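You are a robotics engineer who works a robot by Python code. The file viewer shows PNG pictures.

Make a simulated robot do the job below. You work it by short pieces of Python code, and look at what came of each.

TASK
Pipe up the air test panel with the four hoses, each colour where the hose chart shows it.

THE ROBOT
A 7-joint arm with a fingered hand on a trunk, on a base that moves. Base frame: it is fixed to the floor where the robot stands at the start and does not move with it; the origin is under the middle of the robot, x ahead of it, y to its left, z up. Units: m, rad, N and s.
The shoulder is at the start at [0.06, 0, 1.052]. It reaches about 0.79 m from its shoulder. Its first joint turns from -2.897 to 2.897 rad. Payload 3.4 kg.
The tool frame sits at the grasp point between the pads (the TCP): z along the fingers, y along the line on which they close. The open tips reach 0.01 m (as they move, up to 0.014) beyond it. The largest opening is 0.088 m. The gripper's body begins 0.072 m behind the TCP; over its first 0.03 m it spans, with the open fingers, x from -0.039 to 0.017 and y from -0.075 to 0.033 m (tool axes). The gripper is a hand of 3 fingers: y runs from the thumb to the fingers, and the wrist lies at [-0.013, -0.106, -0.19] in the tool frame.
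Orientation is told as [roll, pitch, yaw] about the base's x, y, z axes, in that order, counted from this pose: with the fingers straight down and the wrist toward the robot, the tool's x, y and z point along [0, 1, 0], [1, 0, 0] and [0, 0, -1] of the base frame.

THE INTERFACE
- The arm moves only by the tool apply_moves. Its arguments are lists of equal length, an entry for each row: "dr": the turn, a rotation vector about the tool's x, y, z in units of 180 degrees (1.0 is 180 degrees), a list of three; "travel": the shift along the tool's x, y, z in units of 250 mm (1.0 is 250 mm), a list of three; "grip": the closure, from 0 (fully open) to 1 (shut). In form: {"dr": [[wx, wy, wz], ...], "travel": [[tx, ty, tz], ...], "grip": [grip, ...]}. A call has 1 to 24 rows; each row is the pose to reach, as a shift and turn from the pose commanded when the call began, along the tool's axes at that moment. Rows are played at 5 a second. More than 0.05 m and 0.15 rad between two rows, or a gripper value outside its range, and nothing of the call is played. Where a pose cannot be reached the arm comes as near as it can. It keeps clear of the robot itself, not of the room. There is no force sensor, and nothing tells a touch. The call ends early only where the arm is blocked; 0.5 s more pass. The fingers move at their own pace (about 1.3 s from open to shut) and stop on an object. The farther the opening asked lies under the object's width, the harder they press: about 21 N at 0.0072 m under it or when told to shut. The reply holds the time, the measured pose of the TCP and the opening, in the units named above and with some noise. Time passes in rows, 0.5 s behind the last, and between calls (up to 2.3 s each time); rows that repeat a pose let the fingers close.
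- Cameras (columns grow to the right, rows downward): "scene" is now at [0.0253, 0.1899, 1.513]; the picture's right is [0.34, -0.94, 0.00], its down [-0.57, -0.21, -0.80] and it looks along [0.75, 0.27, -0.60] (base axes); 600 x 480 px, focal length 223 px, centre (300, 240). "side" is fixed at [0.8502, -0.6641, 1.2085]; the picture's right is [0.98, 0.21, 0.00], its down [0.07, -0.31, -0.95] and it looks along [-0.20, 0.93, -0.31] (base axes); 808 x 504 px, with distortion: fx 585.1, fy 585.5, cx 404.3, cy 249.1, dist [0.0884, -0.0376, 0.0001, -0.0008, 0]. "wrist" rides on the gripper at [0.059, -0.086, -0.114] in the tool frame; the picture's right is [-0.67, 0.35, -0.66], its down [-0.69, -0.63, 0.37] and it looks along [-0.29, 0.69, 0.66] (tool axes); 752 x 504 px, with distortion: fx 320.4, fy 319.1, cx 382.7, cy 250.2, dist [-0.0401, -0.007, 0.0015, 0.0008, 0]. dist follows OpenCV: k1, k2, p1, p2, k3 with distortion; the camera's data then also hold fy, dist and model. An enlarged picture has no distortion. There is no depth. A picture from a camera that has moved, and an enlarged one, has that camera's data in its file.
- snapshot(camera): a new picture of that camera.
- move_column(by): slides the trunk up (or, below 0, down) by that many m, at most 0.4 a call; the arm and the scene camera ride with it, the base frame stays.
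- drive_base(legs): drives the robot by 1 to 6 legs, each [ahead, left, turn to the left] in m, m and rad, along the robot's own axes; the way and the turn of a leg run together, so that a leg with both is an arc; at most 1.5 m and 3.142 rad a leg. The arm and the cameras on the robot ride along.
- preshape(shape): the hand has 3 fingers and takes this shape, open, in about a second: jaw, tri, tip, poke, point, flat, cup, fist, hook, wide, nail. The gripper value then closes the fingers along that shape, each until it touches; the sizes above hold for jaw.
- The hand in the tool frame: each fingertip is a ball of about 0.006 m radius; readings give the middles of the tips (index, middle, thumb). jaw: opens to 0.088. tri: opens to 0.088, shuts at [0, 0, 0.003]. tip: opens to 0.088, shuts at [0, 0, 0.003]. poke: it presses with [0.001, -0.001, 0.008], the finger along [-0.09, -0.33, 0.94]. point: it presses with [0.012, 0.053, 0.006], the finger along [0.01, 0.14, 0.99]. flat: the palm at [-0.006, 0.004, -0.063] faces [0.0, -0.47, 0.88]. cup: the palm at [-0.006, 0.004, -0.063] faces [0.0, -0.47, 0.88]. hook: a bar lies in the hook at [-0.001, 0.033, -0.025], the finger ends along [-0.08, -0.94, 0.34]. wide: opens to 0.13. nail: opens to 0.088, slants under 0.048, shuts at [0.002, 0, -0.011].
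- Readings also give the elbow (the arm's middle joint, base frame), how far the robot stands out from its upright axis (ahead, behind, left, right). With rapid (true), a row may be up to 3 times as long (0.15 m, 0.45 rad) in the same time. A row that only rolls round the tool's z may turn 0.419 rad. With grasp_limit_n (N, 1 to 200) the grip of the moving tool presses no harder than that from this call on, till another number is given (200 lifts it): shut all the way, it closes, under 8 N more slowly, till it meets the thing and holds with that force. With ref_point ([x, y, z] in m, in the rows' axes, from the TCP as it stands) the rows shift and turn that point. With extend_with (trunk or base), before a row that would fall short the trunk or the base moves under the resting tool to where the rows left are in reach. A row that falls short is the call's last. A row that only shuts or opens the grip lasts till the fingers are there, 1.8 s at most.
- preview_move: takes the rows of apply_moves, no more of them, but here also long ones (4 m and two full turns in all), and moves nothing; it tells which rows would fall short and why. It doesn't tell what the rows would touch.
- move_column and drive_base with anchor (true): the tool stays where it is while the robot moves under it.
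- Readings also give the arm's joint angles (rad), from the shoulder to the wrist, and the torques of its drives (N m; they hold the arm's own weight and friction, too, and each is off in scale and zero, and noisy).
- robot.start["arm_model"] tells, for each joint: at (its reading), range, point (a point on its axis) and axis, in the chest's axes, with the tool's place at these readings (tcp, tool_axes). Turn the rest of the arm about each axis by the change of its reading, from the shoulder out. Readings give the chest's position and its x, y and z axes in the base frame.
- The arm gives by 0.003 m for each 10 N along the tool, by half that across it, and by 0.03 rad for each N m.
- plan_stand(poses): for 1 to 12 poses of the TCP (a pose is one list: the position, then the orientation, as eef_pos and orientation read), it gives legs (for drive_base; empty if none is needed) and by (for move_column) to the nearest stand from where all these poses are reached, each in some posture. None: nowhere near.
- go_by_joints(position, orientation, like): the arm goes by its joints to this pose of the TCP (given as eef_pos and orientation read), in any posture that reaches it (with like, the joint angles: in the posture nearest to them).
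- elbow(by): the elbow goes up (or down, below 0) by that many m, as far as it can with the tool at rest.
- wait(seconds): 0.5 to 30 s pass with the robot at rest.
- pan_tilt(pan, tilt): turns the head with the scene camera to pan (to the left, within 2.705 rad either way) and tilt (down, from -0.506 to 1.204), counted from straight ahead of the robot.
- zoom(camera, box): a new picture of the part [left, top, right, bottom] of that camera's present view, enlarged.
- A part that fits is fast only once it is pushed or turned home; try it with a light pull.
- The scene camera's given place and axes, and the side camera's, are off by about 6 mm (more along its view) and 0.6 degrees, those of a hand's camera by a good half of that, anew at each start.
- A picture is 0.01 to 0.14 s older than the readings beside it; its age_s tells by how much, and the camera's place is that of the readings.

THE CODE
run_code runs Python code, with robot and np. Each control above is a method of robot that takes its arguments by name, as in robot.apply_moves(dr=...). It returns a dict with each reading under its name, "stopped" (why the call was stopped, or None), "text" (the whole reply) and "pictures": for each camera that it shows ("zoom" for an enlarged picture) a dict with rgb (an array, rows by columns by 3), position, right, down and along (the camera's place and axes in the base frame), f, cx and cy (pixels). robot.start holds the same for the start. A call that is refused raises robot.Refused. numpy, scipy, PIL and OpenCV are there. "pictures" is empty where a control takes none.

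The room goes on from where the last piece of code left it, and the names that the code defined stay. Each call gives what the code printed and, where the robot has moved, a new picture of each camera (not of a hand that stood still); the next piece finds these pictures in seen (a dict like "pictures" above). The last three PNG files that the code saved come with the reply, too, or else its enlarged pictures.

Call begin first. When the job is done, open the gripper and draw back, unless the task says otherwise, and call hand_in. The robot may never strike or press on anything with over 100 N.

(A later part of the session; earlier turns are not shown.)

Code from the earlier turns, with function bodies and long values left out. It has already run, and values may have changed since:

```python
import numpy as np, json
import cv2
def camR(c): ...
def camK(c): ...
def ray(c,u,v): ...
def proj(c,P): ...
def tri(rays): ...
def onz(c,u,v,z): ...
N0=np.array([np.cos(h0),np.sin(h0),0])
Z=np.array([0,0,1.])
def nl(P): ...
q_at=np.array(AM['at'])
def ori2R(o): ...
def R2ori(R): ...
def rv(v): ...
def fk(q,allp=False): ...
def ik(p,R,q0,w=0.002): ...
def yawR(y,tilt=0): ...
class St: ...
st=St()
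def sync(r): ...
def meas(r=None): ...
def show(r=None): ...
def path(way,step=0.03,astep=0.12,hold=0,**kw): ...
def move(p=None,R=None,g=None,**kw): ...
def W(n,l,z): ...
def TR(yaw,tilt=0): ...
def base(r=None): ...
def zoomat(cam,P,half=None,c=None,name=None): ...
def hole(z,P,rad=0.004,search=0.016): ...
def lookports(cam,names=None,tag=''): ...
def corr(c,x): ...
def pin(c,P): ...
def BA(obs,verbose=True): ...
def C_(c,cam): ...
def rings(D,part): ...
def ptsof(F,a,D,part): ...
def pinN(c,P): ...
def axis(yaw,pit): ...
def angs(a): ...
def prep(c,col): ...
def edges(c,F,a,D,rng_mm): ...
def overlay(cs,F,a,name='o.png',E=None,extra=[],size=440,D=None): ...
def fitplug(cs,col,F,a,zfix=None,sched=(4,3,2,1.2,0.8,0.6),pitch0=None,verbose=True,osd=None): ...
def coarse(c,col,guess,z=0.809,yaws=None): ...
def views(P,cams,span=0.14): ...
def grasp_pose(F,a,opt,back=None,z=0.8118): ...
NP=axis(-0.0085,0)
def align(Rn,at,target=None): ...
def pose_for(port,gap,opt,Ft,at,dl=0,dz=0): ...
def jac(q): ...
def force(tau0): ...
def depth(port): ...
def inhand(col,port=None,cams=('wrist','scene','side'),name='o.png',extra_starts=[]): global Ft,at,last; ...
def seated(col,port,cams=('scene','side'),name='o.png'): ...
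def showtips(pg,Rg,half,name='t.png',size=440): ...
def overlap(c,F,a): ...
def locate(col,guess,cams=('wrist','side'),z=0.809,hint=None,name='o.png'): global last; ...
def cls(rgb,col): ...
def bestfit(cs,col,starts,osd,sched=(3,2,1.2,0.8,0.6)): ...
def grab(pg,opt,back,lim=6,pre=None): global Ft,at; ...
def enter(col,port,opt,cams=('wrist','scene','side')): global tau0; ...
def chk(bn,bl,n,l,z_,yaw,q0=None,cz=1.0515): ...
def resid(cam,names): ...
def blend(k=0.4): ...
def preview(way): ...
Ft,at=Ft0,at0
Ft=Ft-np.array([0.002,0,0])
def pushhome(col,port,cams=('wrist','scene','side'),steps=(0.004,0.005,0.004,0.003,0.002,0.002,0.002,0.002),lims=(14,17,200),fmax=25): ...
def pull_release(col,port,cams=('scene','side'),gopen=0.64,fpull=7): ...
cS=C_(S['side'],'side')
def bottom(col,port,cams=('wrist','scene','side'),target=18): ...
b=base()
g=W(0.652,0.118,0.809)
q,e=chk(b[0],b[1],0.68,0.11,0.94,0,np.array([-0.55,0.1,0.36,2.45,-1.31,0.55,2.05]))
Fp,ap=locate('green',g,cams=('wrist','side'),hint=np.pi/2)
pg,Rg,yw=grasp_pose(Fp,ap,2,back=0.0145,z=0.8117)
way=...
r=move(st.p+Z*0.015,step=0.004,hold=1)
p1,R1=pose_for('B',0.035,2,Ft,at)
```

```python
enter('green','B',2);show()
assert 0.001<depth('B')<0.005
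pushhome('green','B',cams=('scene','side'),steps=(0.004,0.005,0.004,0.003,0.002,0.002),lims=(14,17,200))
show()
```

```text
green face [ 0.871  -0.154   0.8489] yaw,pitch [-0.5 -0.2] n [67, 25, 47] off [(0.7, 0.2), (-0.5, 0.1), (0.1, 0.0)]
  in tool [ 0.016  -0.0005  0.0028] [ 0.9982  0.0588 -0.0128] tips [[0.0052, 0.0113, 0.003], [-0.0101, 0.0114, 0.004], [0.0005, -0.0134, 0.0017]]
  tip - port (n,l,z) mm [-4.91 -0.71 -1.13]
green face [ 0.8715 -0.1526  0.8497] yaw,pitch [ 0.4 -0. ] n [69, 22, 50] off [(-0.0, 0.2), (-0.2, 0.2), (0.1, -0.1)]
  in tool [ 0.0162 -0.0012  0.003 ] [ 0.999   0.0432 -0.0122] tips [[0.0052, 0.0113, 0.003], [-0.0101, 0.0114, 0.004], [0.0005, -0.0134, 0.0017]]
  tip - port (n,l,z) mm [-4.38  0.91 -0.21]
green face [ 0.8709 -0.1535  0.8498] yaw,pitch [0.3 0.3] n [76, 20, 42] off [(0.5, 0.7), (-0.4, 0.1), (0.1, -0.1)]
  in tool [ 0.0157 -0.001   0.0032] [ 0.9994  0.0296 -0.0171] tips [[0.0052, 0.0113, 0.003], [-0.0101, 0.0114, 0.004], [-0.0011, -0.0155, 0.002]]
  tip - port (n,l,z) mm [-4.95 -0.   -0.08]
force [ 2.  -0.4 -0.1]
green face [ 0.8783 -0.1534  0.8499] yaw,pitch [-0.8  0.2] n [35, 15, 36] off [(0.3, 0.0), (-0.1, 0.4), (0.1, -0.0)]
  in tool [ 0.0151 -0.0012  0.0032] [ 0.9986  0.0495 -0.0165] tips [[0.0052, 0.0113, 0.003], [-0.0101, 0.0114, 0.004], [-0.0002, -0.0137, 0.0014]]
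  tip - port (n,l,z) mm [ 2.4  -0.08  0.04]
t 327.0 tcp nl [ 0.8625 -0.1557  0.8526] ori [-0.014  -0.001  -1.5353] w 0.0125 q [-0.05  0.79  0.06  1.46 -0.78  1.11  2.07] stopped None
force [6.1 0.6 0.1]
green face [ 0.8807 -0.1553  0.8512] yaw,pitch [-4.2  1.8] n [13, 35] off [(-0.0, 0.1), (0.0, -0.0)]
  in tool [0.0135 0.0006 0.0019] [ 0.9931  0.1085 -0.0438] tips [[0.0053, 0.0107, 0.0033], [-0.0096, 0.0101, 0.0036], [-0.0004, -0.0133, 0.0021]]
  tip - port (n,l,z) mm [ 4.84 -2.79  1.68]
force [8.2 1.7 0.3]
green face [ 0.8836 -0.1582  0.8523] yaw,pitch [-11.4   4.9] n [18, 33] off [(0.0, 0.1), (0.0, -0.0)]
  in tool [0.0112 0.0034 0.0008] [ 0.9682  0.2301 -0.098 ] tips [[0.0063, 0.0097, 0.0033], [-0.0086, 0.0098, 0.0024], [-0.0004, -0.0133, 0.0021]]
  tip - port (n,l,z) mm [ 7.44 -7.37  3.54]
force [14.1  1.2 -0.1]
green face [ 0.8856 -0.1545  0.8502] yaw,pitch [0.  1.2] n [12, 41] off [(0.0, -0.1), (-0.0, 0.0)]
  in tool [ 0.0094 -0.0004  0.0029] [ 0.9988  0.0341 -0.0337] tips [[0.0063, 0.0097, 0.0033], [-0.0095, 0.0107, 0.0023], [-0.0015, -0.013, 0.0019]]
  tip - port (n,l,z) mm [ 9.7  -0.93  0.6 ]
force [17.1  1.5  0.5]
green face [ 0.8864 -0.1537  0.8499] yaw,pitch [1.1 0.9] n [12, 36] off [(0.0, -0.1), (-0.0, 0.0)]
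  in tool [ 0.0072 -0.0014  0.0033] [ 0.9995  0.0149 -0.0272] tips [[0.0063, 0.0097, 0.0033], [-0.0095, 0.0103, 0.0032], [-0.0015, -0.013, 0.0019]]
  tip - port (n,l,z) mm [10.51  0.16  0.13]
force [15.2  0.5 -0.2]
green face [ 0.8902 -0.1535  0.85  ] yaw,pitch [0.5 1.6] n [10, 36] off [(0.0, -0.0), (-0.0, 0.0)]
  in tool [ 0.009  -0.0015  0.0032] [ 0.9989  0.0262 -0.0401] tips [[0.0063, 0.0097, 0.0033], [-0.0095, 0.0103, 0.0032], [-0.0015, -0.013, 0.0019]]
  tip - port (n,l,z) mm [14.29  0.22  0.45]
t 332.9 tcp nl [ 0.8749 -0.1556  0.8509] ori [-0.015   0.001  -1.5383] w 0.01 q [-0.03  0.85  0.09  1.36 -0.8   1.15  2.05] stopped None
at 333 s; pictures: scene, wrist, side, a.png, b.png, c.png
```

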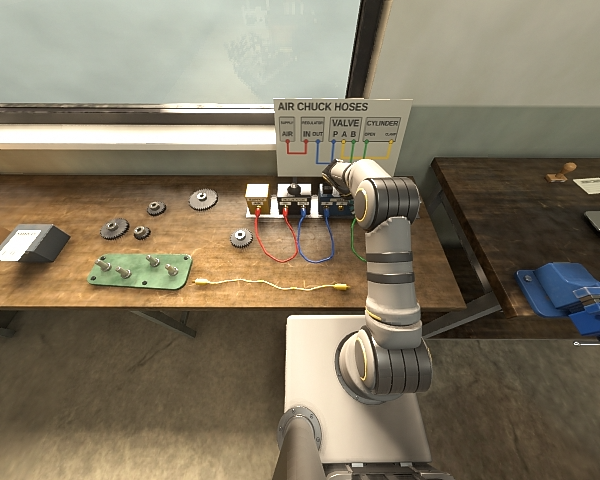

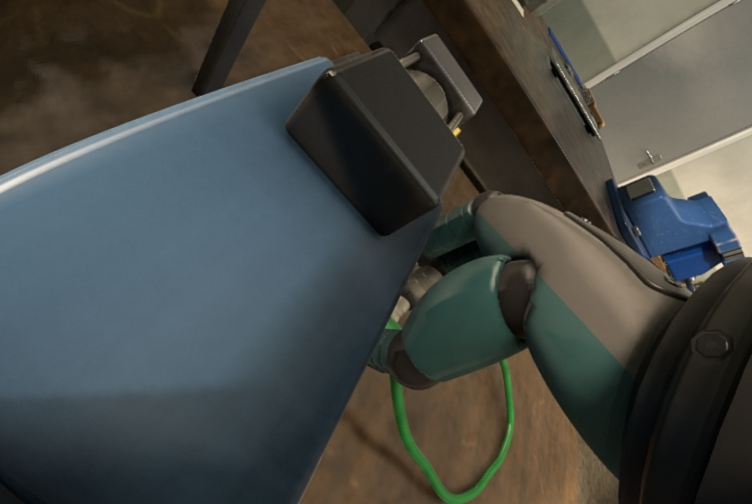

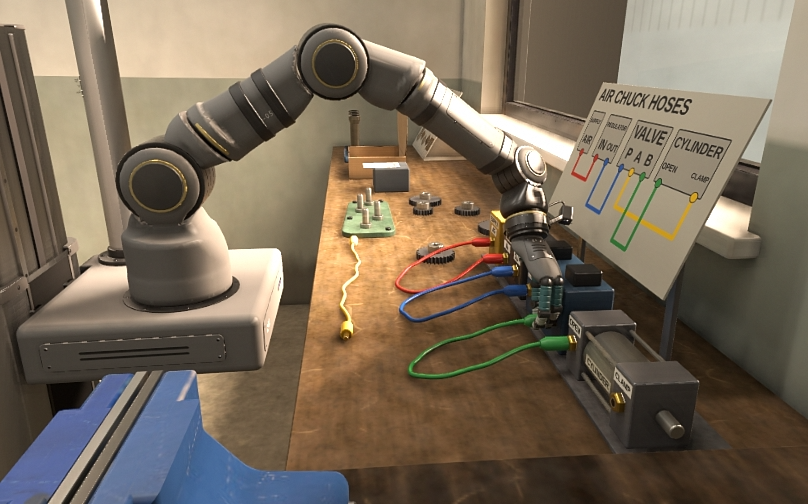

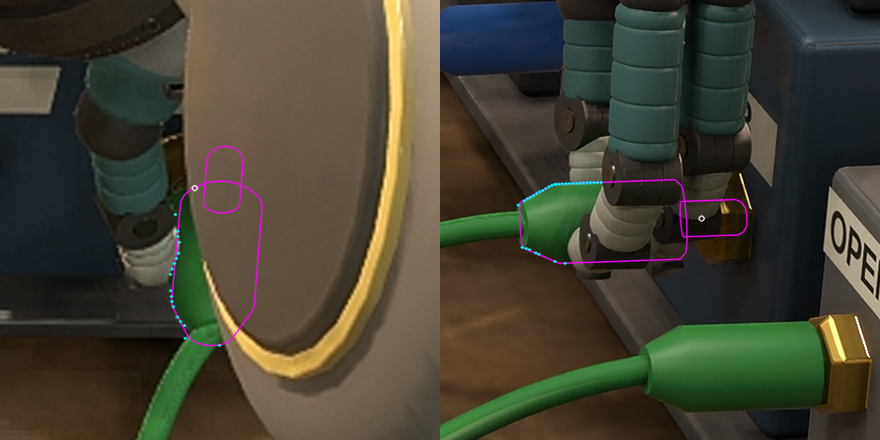

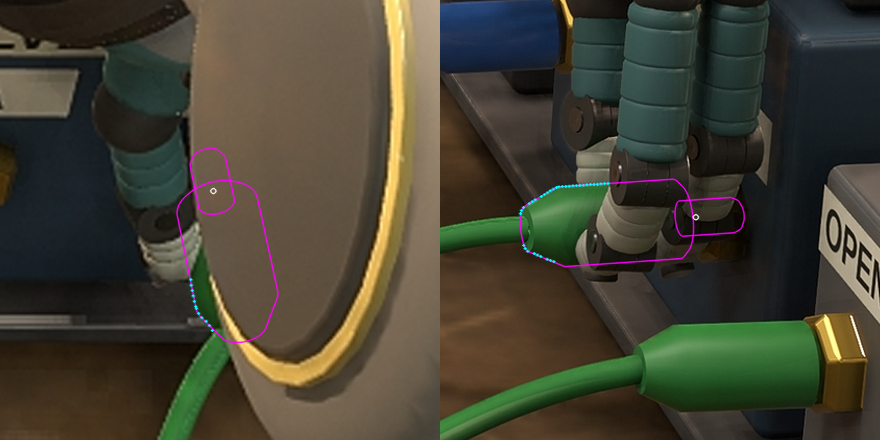

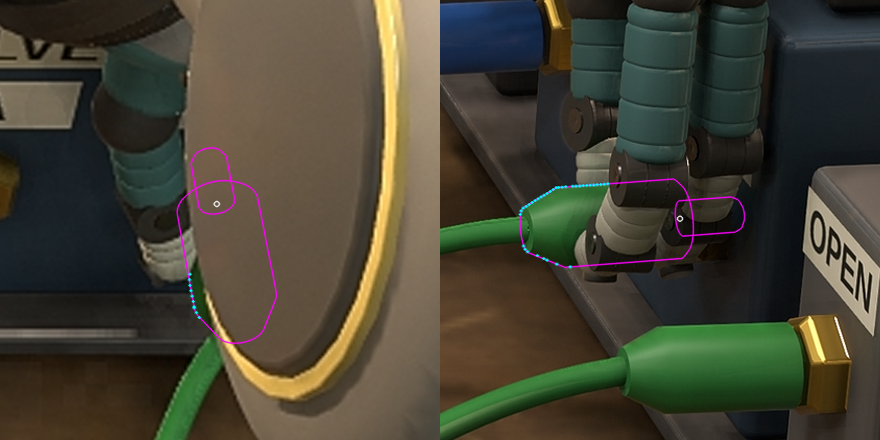

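```python
bottom('green','B',cams=('scene','side'),target=17)
pull_release('green','B')
```

```text
force [17.9 -0.6 -0.5]
green face [ 0.8903 -0.1531  0.8498] yaw,pitch [0.2 0.7] n [10, 40] off [(0.0, 0.0), (0.0, -0.0)]
  in tool [ 0.0074 -0.0019  0.0034] [ 0.9992  0.0312 -0.0238] tips [[0.0049, 0.0101, 0.0027], [-0.0095, 0.0103, 0.0032], [-0.0018, -0.013, 0.0018]]
  tip - port (n,l,z) mm [14.47  0.53  0.04]
pull 0.008 [0.7 1.2 1.5]
pull 0.011 [-5.9  0.1  2. ]
pull 0.013 [-9.3  0.1  2.2]
green face [ 0.8903 -0.1523  0.8496] yaw,pitch [ 0.8 -1.3] n [16, 32] off [(0.0, 0.0), (0.0, -0.0)]
   B face - port mm [ 0.38  1.13 -0.3 ]
green face [ 0.8902 -0.153   0.8497] yaw,pitch [-1.5  0.9] n [64, 89] off [(-0.0, 0.1), (0.0, -0.0)]
   B face - port mm [ 0.3   0.44 -0.2 ]
at 341 s; pictures: scene, wrist, side, c.png, a.png, b.png
```

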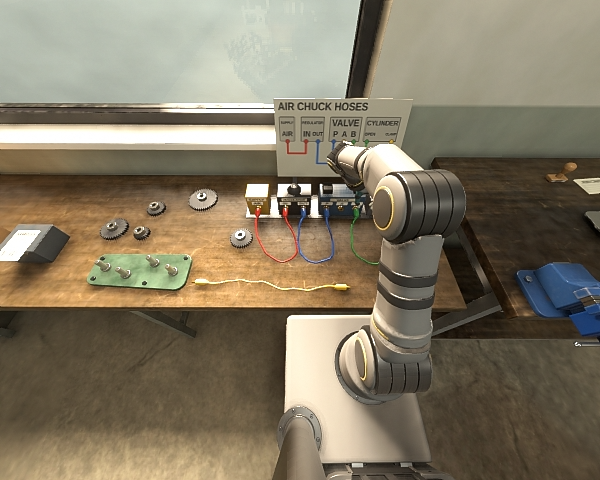

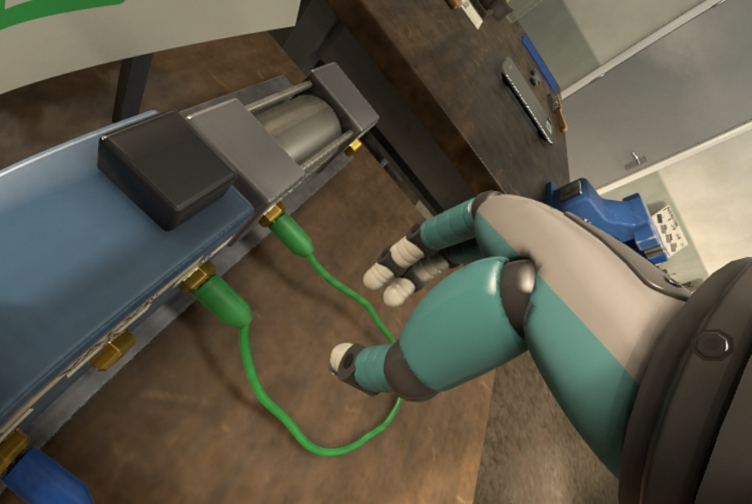

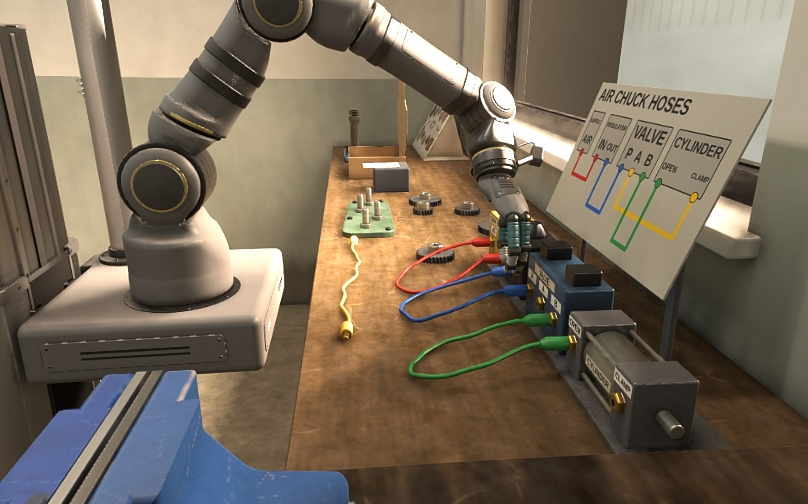

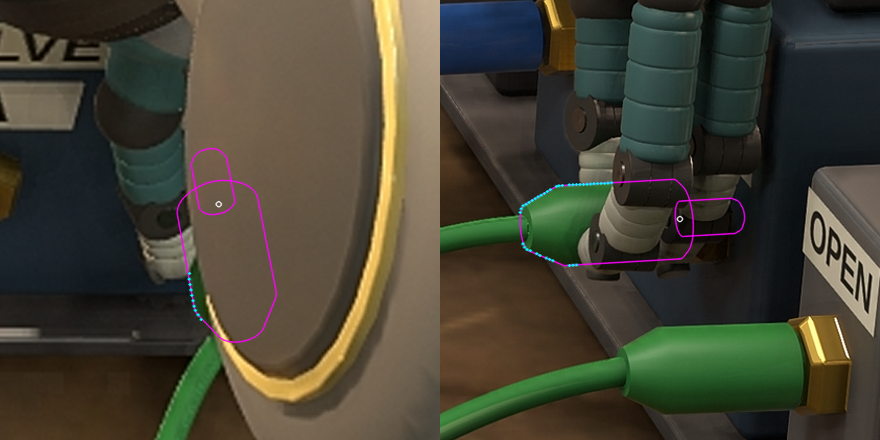

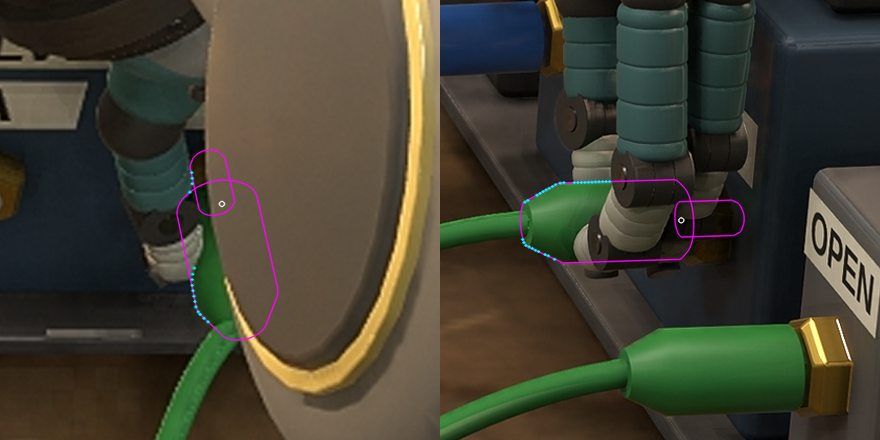

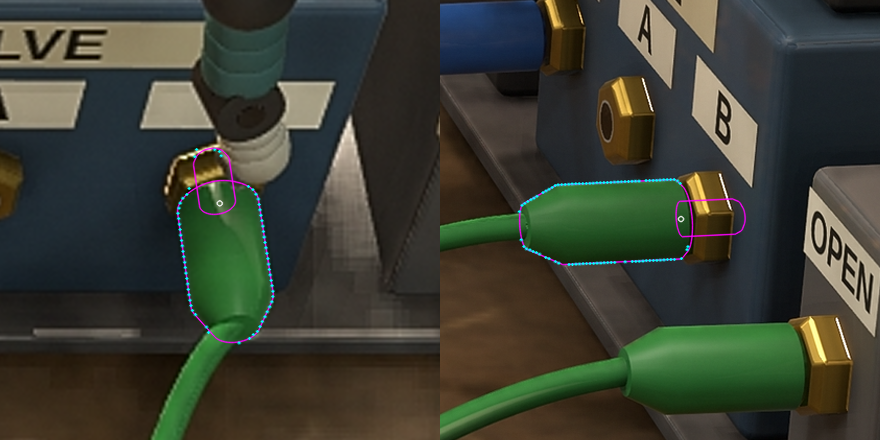

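```python
move(W(0.78,-0.14,0.99),TR(-0.3));show()
b=base()
r=robot.drive_base(legs=[[0.245-b[0],0,0],[0,-0.28-b[1],0]]); sync(r); b=base();print(b);show()
g=W(0.60,-0.07,0.809)
qs=np.array([-0.55,0.1,0.36,2.45,-1.31,0.55,2.05])
print(chk(b[0],b[1],0.60,-0.07,0.811,0,qs))
move(W(0.63,-0.08,0.96),TR(0));show();blend()
move(g+Z*0.07+N0*0.02,TR(0),0.62);st.r=robot.wait(seconds=0.5);show();blend()
Fp,ap=locate('yellow',g,cams=('wrist','side'),hint=-np.pi/2)
pg,Rg,yw=grasp_pose(Fp,ap,1,back=0.018,z=0.8115);print(nl(pg),yw)
showtips(pg,Rg,0.022)
```

```text
t 343.9 tcp nl [ 0.7781 -0.1382  0.9898] ori [-0.001   0.002  -0.2983] w 0.0314 q [ 0.13 -0.08  0.05  2.2  -0.32  0.4   0.46] stopped None
[ 0.2404 -0.2727  0.0037]
t 346.3 tcp nl [ 0.6988 -0.3175  0.9892] ori [ 0.      0.002  -0.2943] w 0.0314 q [ 0.13 -0.08  0.05  2.2  -0.32  0.4   0.47] stopped None
(array([-0.48,  0.41,  0.3 ,  2.4 , -1.86,  0.56,  2.49]), 0.0)
t 348.6 tcp nl [ 0.6283 -0.0801  0.9619] ori [-0.004  -0.002  -0.0033] w 0.0314 q [-0.06 -0.07  0.61  2.28 -0.77  0.52  1.29] stopped None
t 350.5 tcp nl [ 0.6211 -0.0706  0.8798] ori [0.004  0.     0.0027] w 0.0327 q [-0.13  0.21  0.61  2.35 -1.42  0.52  1.96] stopped None
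yellow face [ 0.6024 -0.0904  0.8098] yaw,pitch [-92.3  -0.2] n [82, 33] off [(0.1, -0.2), (-1.4, 0.6)]
[ 0.6031 -0.0725  0.8115] -0.03962800535044941
at 350 s; pictures: scene, wrist, side, o.png, t.png
```

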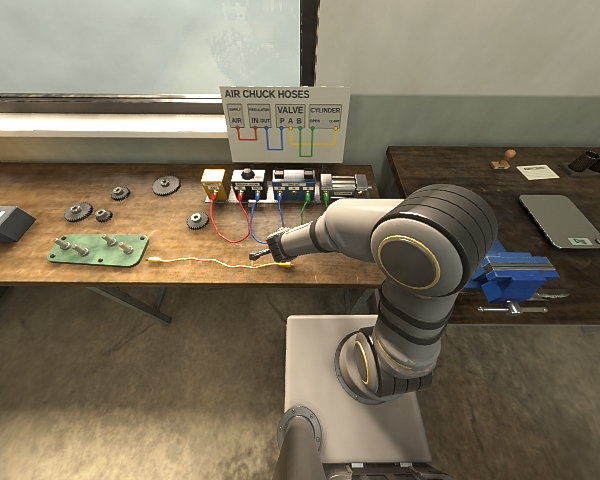

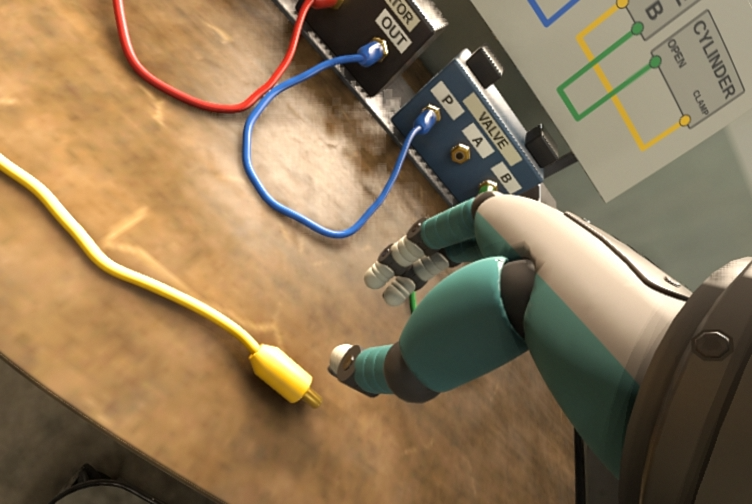

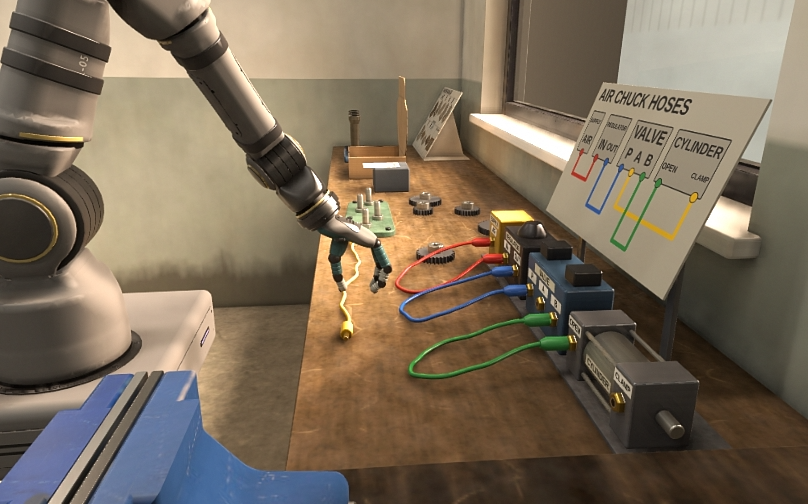

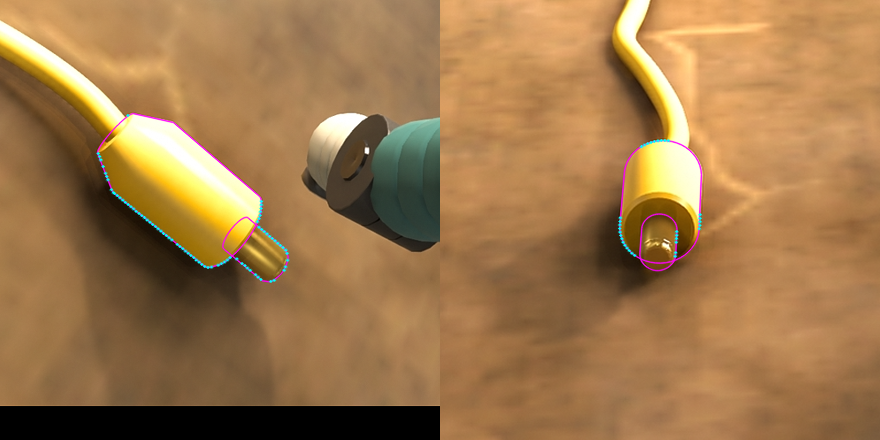

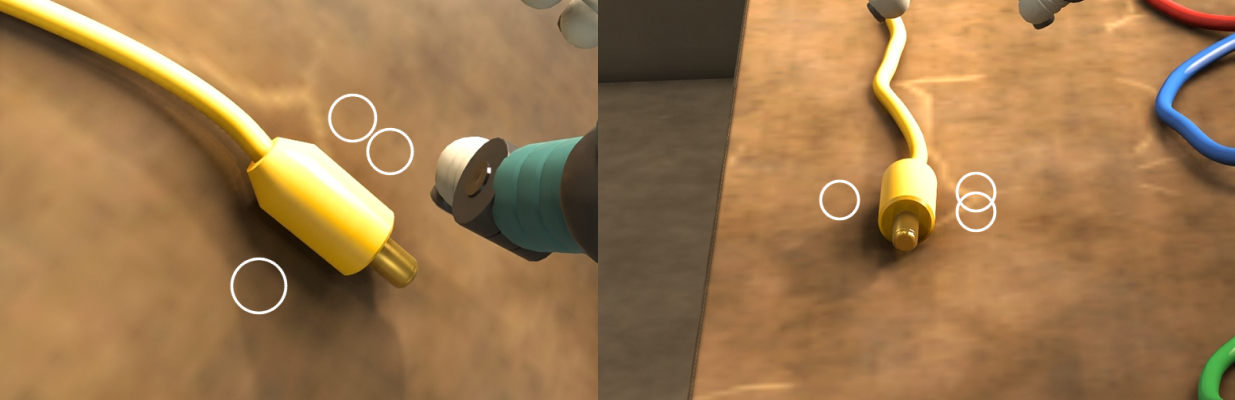

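```python
move(pg+Z*0.022,Rg,step=0.015,hold=1);show();blend()
grab(pg,1,0.018)
r=move(st.p+Z*0.015,step=0.004,hold=1); show()
F,a=inhand('yellow',cams=('wrist','side'),name='a.png')
assert st.r['gripper_width']>0.006 and abs(Ft[2]-0.0025)<0.004
way=[(W(0.63,-0.14,0.865),TR(0.05)),(W(0.665,-0.25,0.885),TR(0.2)),(W(0.69,-0.345,0.89),TR(0.5)),(W(0.76,-0.365,0.88),TR(1.2))]
r=preview(way)
```

```text
t 352.4 tcp nl [ 0.6049 -0.0736  0.8344] ori [-0.001   0.     -0.0373] w 0.0327 q [-0.21  0.36  0.57  2.39 -1.71  0.62  2.31] stopped None
t 353.7 tcp nl [ 0.6038 -0.073   0.8105] ori [-0.001   0.     -0.0373] w 0.0327 q [-0.23  0.46  0.54  2.38 -1.84  0.66  2.43] stopped None
0.0122 [[0.0056, 0.0097, 0.0037], [-0.0092, 0.0112, 0.0031], [-0.0008, -0.0144, 0.0019]]
t 356.8 tcp nl [ 0.6015 -0.0712  0.8262] ori [-0.001  -0.002  -0.0373] w 0.012 q [-0.22  0.4   0.56  2.39 -1.76  0.63  2.36] stopped None
yellow face [ 0.6    -0.089   0.8257] yaw,pitch [-91.5   1.5] n [35, 31] off [(0.1, -0.3), (-0.0, 0.0)]
  in tool [-0.0167 -0.0025  0.0008] [-0.9996  0.0125 -0.0257] tips [[0.0056, 0.0097, 0.0037], [-0.0092, 0.0112, 0.0031], [0.0009, -0.015, 0.0025]]
every row is in reach
fingertips at the last pose, as now bent (base frame): [[0.831, -0.104, 0.875], [0.845, -0.104, 0.876], [0.833, -0.129, 0.876]]
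at 357 s; pictures: scene, wrist, side, a.png
```

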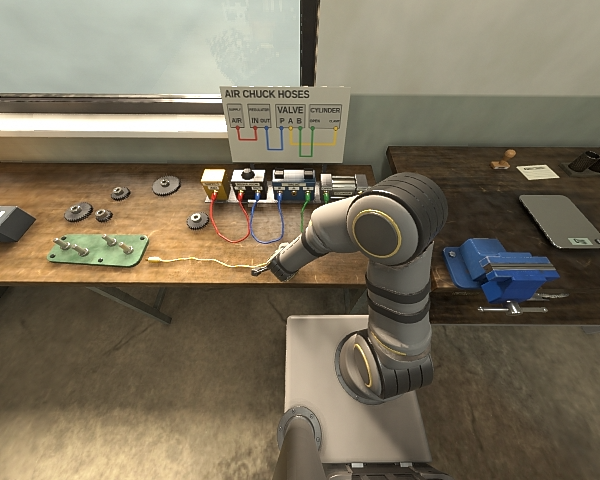

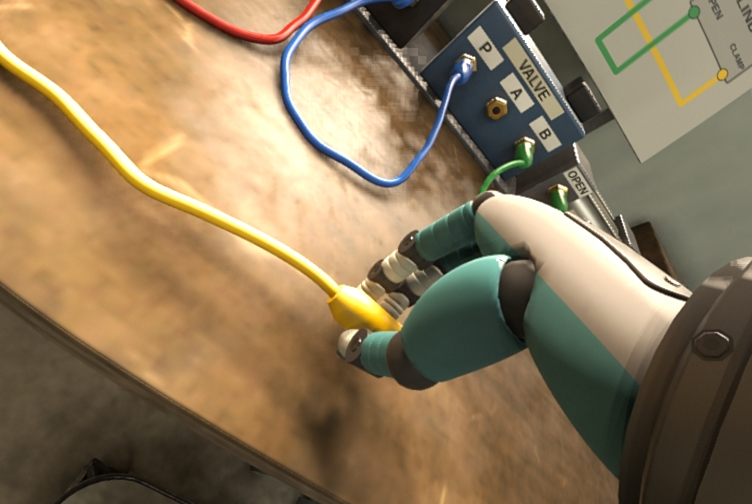

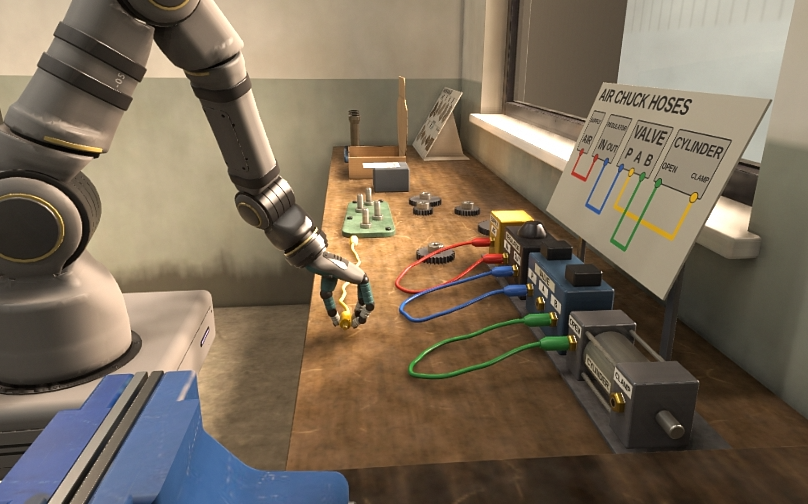

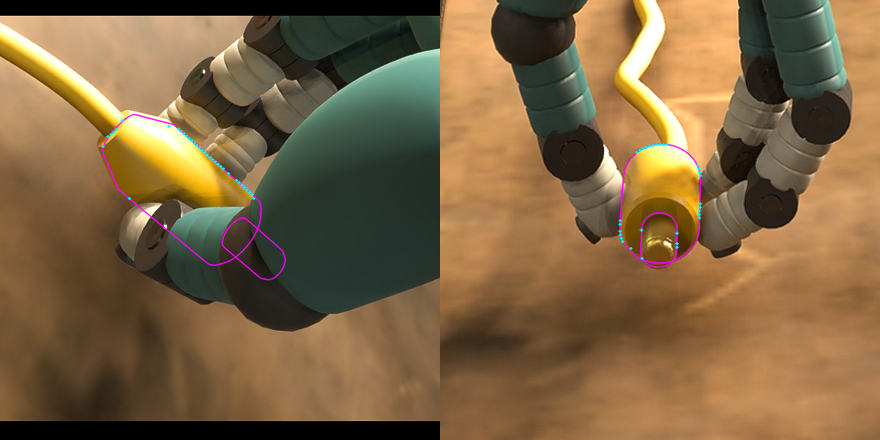

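```python
path([(p,R,None) for p,R in way[:2]],step=0.012,astep=0.05);show()
assert st.r['gripper_width']>0.006
path([(p,R,None) for p,R in way[2:]],step=0.012,astep=0.05,hold=1);show();print(st.r['fingertips'])
```

```text
t 360.9 tcp nl [ 0.6633 -0.2501  0.8847] ori [-0.005   0.003   0.2007] w 0.0112 q [ 1.09  0.18  1.08  2.44 -2.88  0.01  2.61] stopped None
t 365.9 tcp nl [ 0.7593 -0.3651  0.8767] ori [-0.001   0.002   1.1977] w 0.0117 q [ 0.83  0.83  0.59  1.45 -2.88 -0.99  1.4 ] stopped None
[[0.0034, 0.0084, 0.0036], [-0.0088, 0.0099, 0.0032], [0.0001, -0.0138, 0.0015]]
at 366 s; pictures: scene, wrist, side
```

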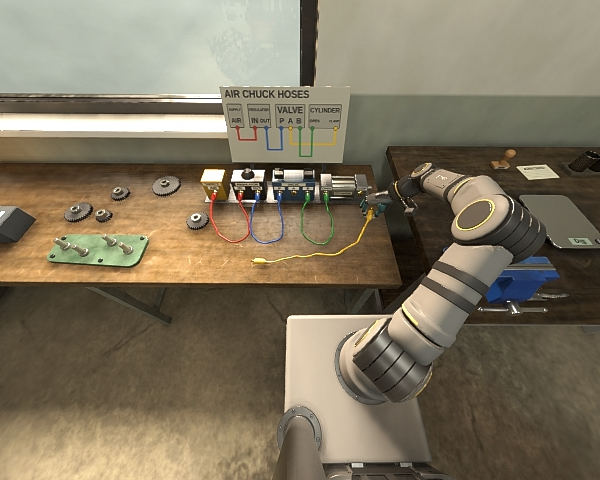

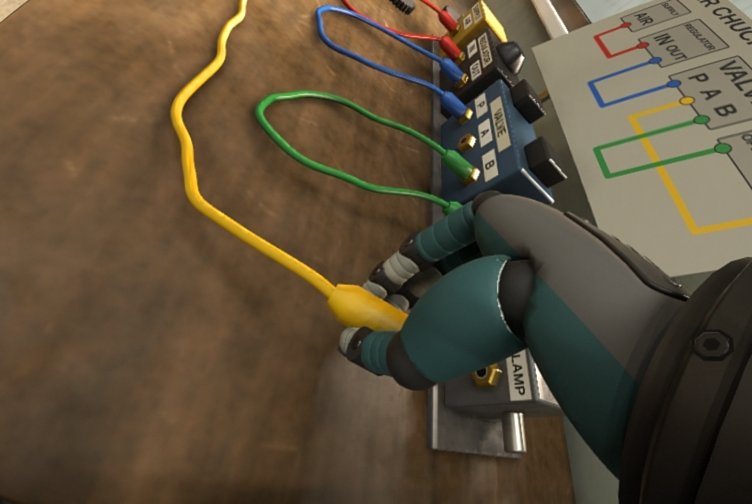

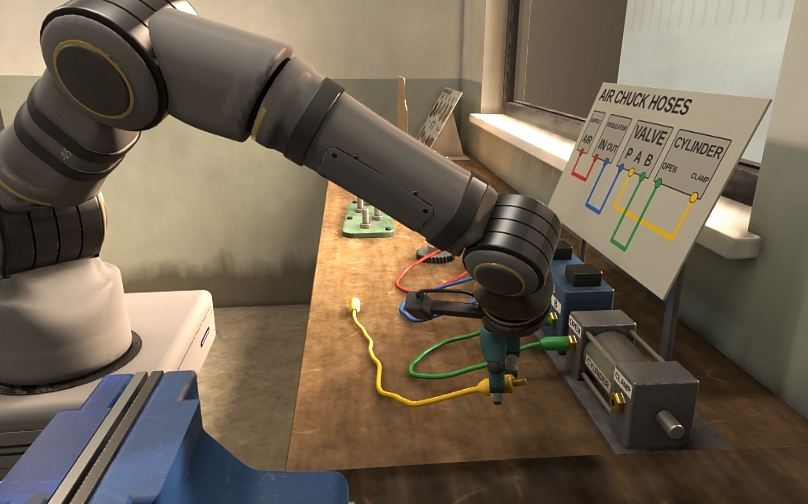

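```python
def cls(rgb,col):
    h,s,v=cv2.split(cv2.cvtColor(cv2.GaussianBlur(rgb,(0,0),0.8).astype(np.float32)/255,cv2.COLOR_RGB2HSV))
    return {'blue':(h>200)&(h<240)&(s>0.22)&(v>0.12),'green':(h>90)&(h<152)&(s>0.22)&(v>0.08),'red':((h<13)|(h>340))&(s>0.3)&(v>0.12),'yellow':(((h>39)&(s>0.2))|((h>35)&(s>0.6)))&(h<66)&(v>0.2),'brass':(h>34)&(h<60)&(s>0.5)&(v>0.15)}[col]
F,a=inhand('yellow','CLAMP',extra_starts=[(st.p+st.R@np.array([-0.02,-0.002,-0.003]),st.R@np.array([-1,0,0.]))])
print('elbow',nl(np.array(st.r['elbow'])))
qn=np.array(st.r['joint angles'])
for bn in (0.24,0.31):
    for n_ in (0.76,0.885): print(bn,n_,chk(bn,-0.275,n_,-0.362,0.853,np.pi/2 if n_>0.8 else 1.2,qn),chk(bn,-0.275,n_,-0.362,0.853,np.pi/2 if n_>0.8 else 1.2))
P,e=tri([ray(cS,192,371),ray(C_(seen['scene'],'scene'),503,259)]);print('vise',nl(P),e)
```

```text
yellow face [ 0.7731 -0.3718  0.8858] yaw,pitch [-20.   19.4] n [59, 60, 85] off [(0.3, -0.2), (-0.2, -0.1), (-0.0, 0.0)]
  in tool [-0.0147 -0.0016 -0.0058] [-0.943   0.0204 -0.3322] tips [[0.0034, 0.0084, 0.0036], [-0.0088, 0.0099, 0.0032], [0.0001, -0.0138, 0.0015]]
  tip - port (n,l,z) mm [-102.46  -15.12   40.48]
elbow [ 0.4567 -0.4173  1.2085]
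0.24 0.76 (array([ 0.77,  0.86,  0.51,  1.46, -2.81, -0.95,  1.33]), 0.0) (array([ 0.72,  0.84,  0.43,  1.46,  0.4 ,  0.96, -1.86]), 0.0)
0.24 0.885 (array([ 0.35,  1.45,  0.28,  0.24, -2.81, -1.52,  1.26]), 0.0355) (array([ 0.35,  1.45,  0.31,  0.24,  0.32,  1.52, -1.88]), 0.0356)
0.31 0.76 (array([ 1.01,  0.7 ,  0.64,  1.8 , -2.81, -0.84,  1.23]), 0.0) (array([ 0.82,  0.63,  0.41,  1.8 ,  0.53,  0.89, -2.05]), 0.0)
0.31 0.885 (array([ 0.46,  1.23,  0.3 ,  0.68, -2.81, -1.47,  1.18]), 0.0) (array([ 0.47,  1.23,  0.34,  0.68,  0.29,  1.47, -1.95]), 0.0)
vise [ 0.5089 -0.5839  1.0348] [0.007423682074539826, 0.007423682074539665]
at 366 s; pictures: o.png
```

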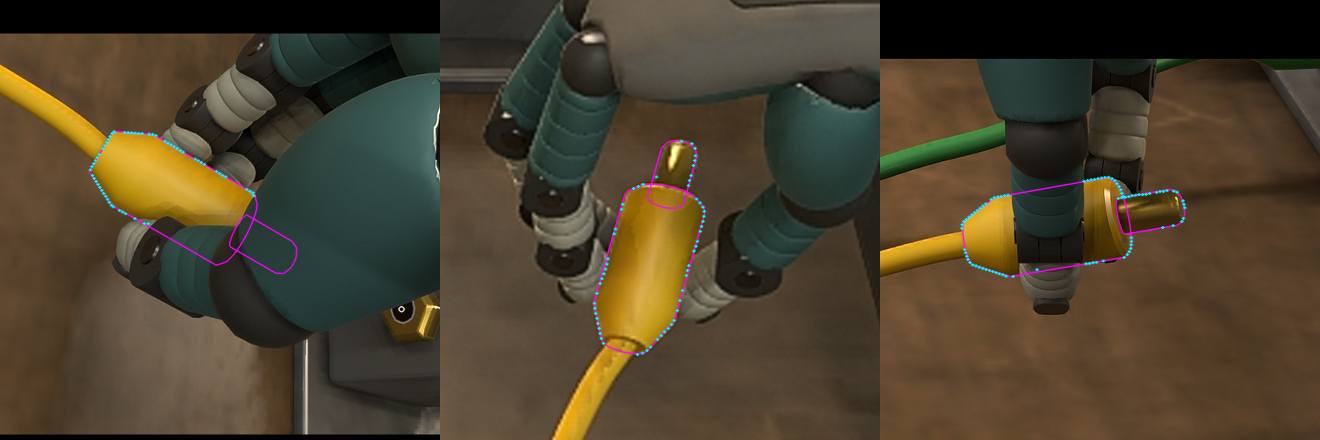

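```python
move(W(0.785,-0.362,0.845),TR(1.2),step=0.012);show();blend()
b=base()
r=robot.drive_base(legs=[[0.309-b[0],0,0]],anchor=True); sync(r); print(base()); show()
move(W(0.795,-0.36,0.825),TR(1.2),step=0.008,hold=1);show();blend()
move(W(0.795,-0.36,0.8125),TR(1.2),step=0.005,hold=1);show();print(st.r['fingertips'])
r=move(g=0.68,hold=3);print(r['fingertips'])
Ft,at=np.array([-0.015,0,0.003]),np.array([-1.,0,0])
F,a=inhand('yellow',extra_starts=[(st.p+st.R@Ft,st.R@rv(Z*s)@at) for s in (0.3,-0.3)])
```

```text
t 368.0 tcp nl [ 0.7866 -0.3606  0.8423] ori [0.     0.002  1.1977] w 0.0125 q [ 0.68  0.95  0.44  1.3  -2.8  -0.99  1.35] stopped None
[ 0.3077 -0.2762 -0.0003]
t 370.1 tcp nl [ 0.7867 -0.3625  0.842 ] ori [-0.002   0.004   1.1947] w 0.0108 q [ 0.82  0.75  0.47  1.68 -2.71 -0.88  1.19] stopped None
t 371.3 tcp nl [ 0.7937 -0.3586  0.8241] ori [0.     0.004  1.1947] w 0.0108 q [ 0.74  0.79  0.39  1.64 -2.65 -0.87  1.15] stopped None
t 372.5 tcp nl [ 0.7948 -0.3607  0.8144] ori [ 0.003  -0.005   1.2027] w 0.0108 q [ 0.67  0.82  0.29  1.61 -2.56 -0.89  1.07] stopped None
[[0.005, 0.0093, 0.0036], [-0.0088, 0.0099, 0.0032], [0.0004, -0.0144, 0.0026]]
[[0.0052, 0.0197, 0.0041], [-0.0097, 0.0188, 0.0032], [-0.0008, -0.0206, 0.0028]]
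yellow face [ 0.8114 -0.3761  0.8087] yaw,pitch [-34.5  -0.2] n [64, 71, 77] off [(1.3, 0.4), (-0.6, 0.3), (-0.1, 0.1)]
  in tool [-0.0212 -0.009   0.0038] [-0.9736 -0.2284  0.0033] tips [[0.0052, 0.0197, 0.0041], [-0.0097, 0.0188, 0.0032], [-0.0008, -0.0206, 0.0028]]
at 374 s; pictures: scene, wrist, side, o.png
```

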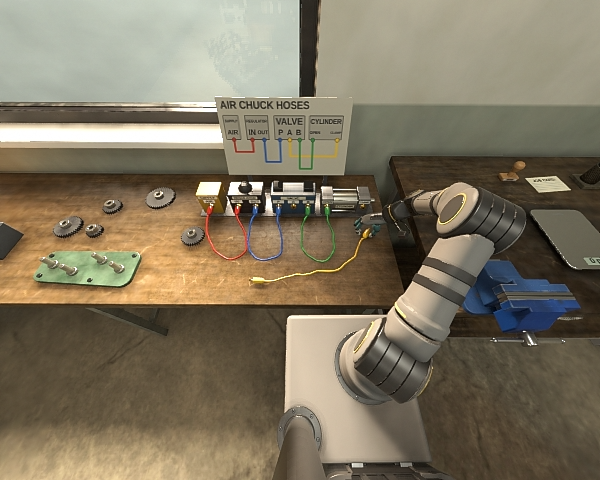

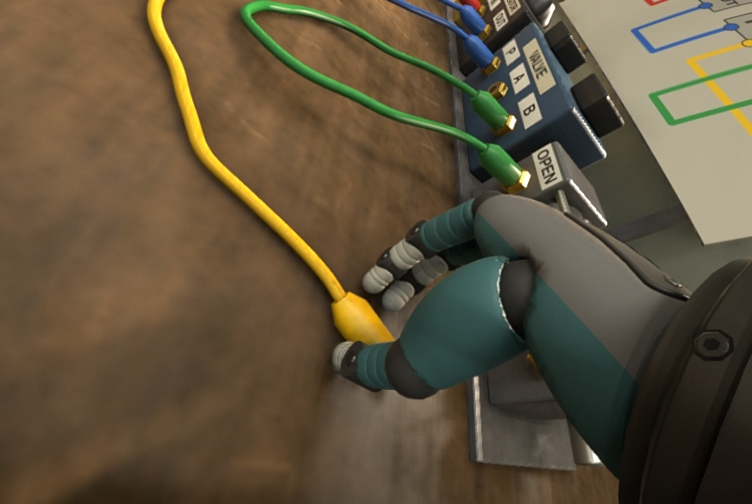

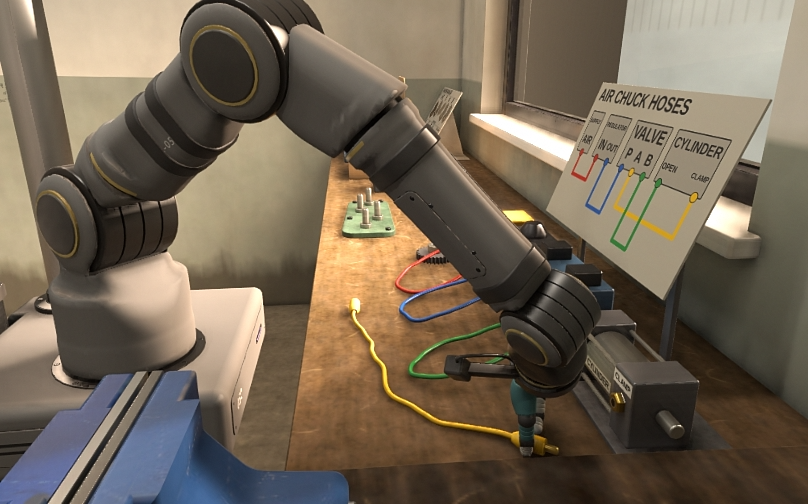

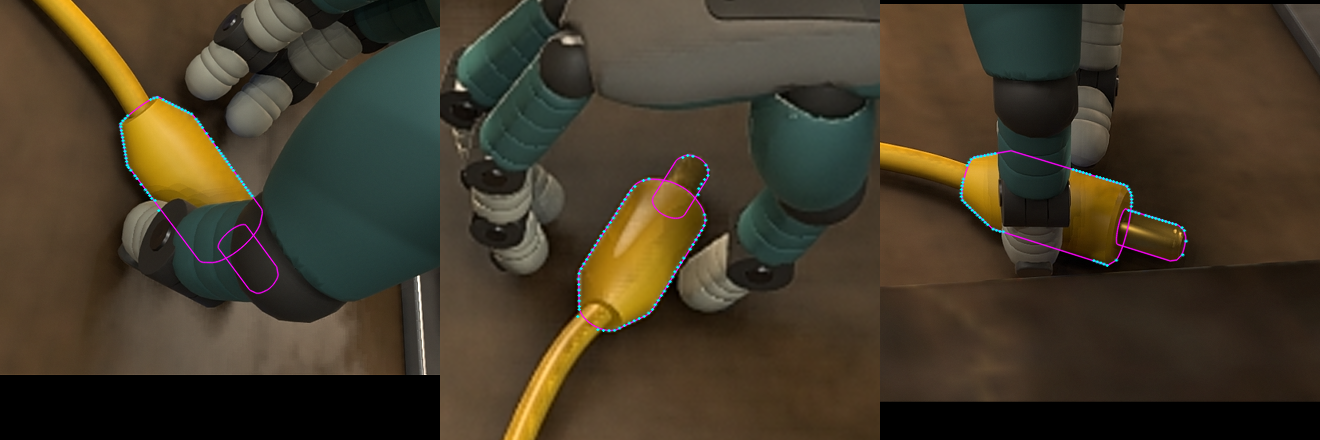

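```python
pg,Rg,yw=grasp_pose(F,a,1,back=0.018,z=0.8118);print(nl(pg),yw)
pg=pg+Rg[:,1]*0.004
move(pg,Rg,step=0.004,astep=0.06,hold=1);show()
F,a=inhand('yellow',name='a.png',extra_starts=[(F,a)])
r=move(g=1.0,hold=3,grasp_limit_n=7); print(r['gripper_width'],r['fingertips'])
Ft,at=np.array([-0.018,-0.001,0.003]),np.array([-1.,0,0])
r=move(st.p+Z*0.018,step=0.005,hold=1); show()
F,a=inhand('yellow',name='b.png')
p1,R1=pose_for('CLAMP',0.03,1,Ft,at)
r=preview([(p1-NP*0.02,R1),(p1,R1),(p1+NP*0.045,R1)])
```

```text
[ 0.7966 -0.3659  0.8118] 0.9695267758827875
t 375.7 tcp nl [ 0.7994 -0.363   0.8123] ori [ 0.004  -0.002   0.9747] w 0.0268 q [ 0.68  0.76  0.28  1.72 -2.43 -0.74  1.14] stopped None
yellow face [ 0.811  -0.3761  0.8087] yaw,pitch [-34.4  -0.3] n [79, 71, 67] off [(-0.7, -0.5), (-0.7, 0.1), (0.2, 0.0)]
  in tool [-0.0177 -0.0042  0.0031] [-1.      0.0016  0.0045] tips [[0.0052, 0.0197, 0.0041], [-0.0097, 0.0188, 0.0032], [-0.0008, -0.0206, 0.0028]]
0.0094 [[0.0046, 0.0106, 0.0048], [-0.0085, 0.012, 0.0041], [0.0004, -0.0133, 0.0028]]
t 378.6 tcp nl [ 0.7986 -0.3627  0.8316] ori [ 0.004  -0.002   0.9747] w 0.0087 q [ 0.67  0.71  0.27  1.73 -2.44 -0.77  1.17] stopped None
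yellow face [ 0.8137 -0.3731  0.8272] yaw,pitch [-34.    1.8] n [69, 53, 83] off [(0.6, -0.5), (-0.4, 0.2), (0.0, 0.1)]
  in tool [-0.0182 -0.0003  0.0026] [-0.9995  0.0071 -0.0313] tips [[0.0046, 0.0106, 0.0048], [-0.0085, 0.012, 0.0041], [0.0004, -0.0133, 0.0028]]
every row is in reach
fingertips at the last pose, as now bent (base frame): [[0.945, -0.064, 0.85], [0.958, -0.059, 0.85], [0.957, -0.086, 0.851]]
at 379 s; pictures: scene, wrist, side, a.png, b.png
```

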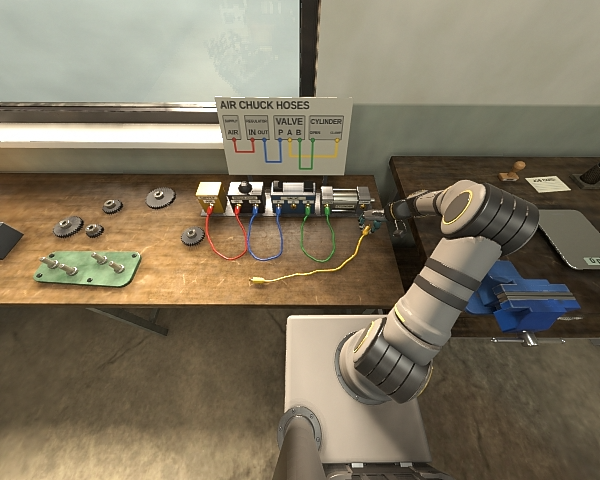

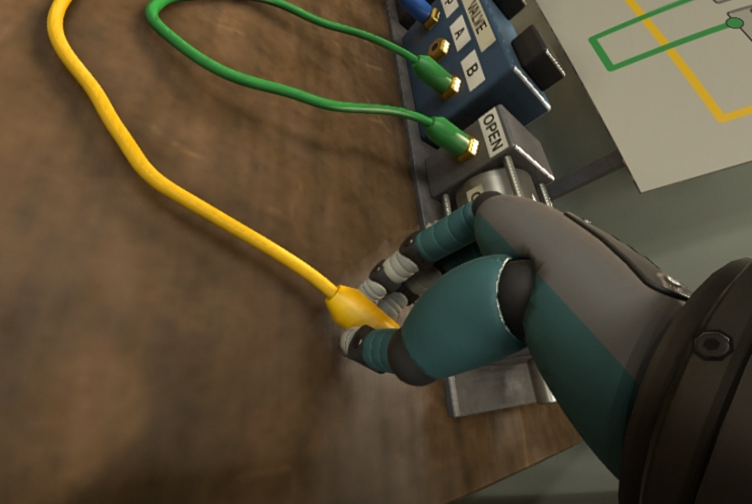

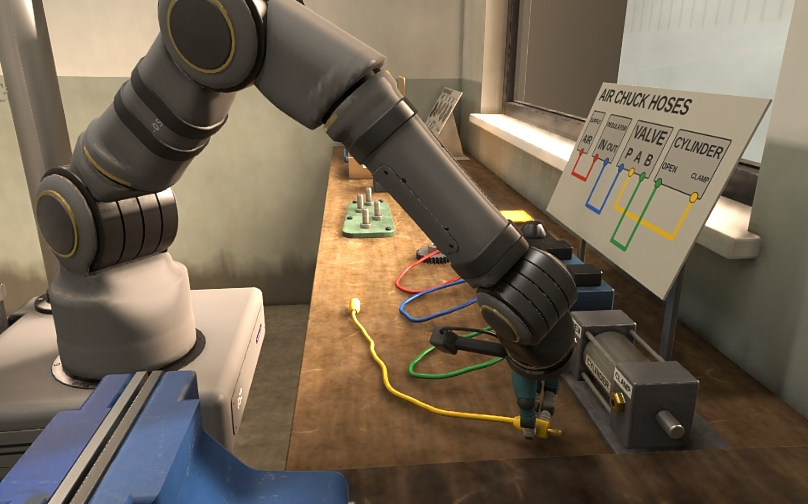

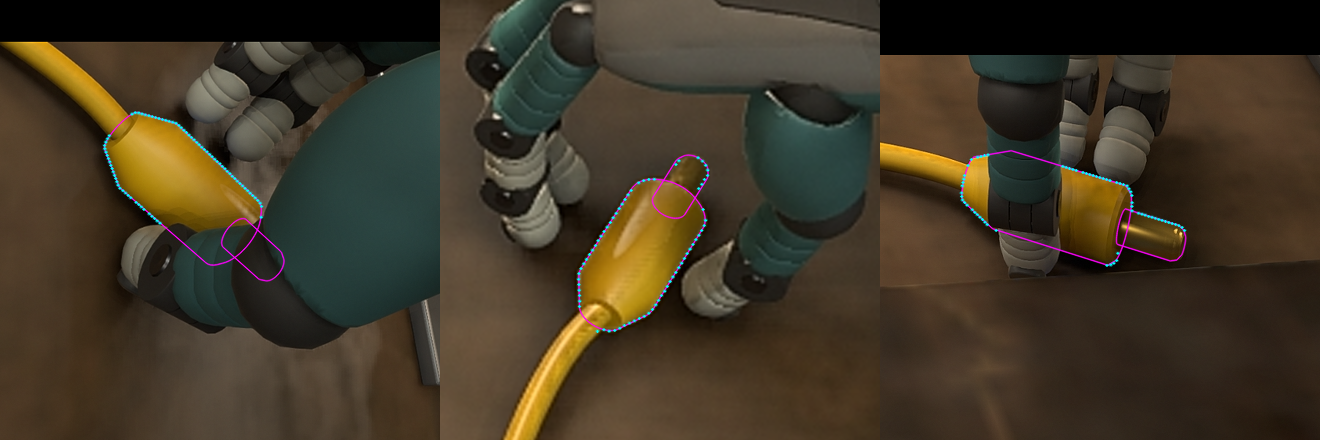

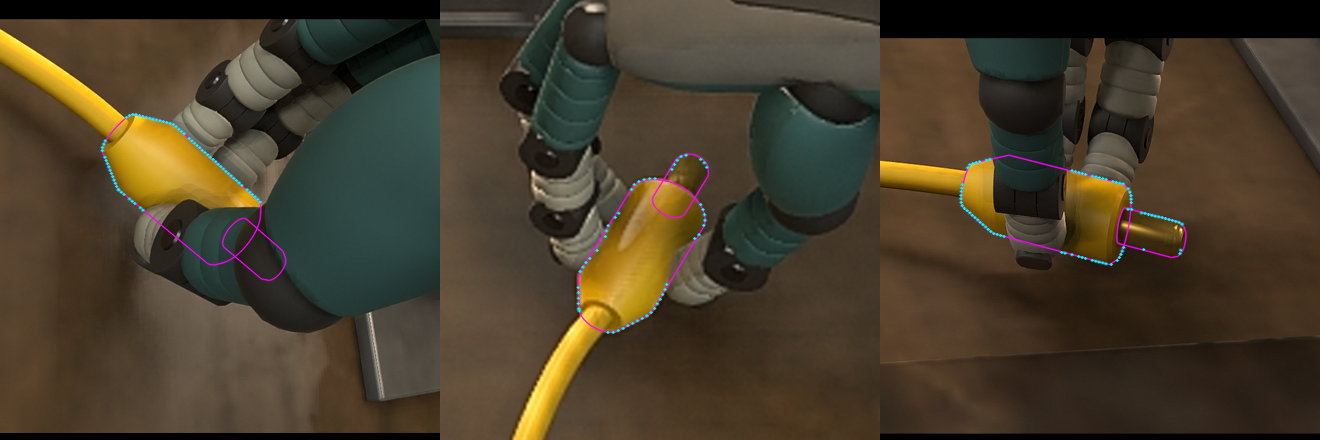

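```python
path([(p1-NP*0.02-Z*0.003,R1,None),(p1,R1,None)],step=0.012,astep=0.08,hold=1);show();print('elbow',nl(np.array(st.r['elbow'])))
F,a=inhand('yellow','CLAMP')
p1,R1=pose_for('CLAMP',0.0185,1,Ft,at)
r=preview([(p1,R1),(p1+NP*0.033,R1)])
```

```text
t 381.1 tcp nl [ 0.8408 -0.3613  0.8528] ori [0.03   0.     1.5527] w 0.0086 q [ 0.38  0.99  0.    1.08 -2.54 -1.39  1.01] stopped None
elbow [ 0.5901 -0.3629  1.1673]
yellow face [ 0.8584 -0.3626  0.8493] yaw,pitch [-1.9  0.9] n [67, 49, 80] off [(-0.2, -0.1), (-0.1, 0.2), (0.0, -0.0)]
  in tool [-0.0185 -0.0011  0.0032] [-0.9987 -0.0182 -0.0474] tips [[0.0046, 0.0106, 0.0048], [-0.009, 0.0105, 0.0034], [0.0004, -0.0133, 0.0028]]
  tip - port (n,l,z) mm [-15.72  -1.12  -0.44]
every row is in reach
fingertips at the last pose, as now bent (base frame): [[0.944, -0.065, 0.851], [0.957, -0.06, 0.85], [0.956, -0.086, 0.852]]
at 381 s; pictures: scene, wrist, side, o.png
```

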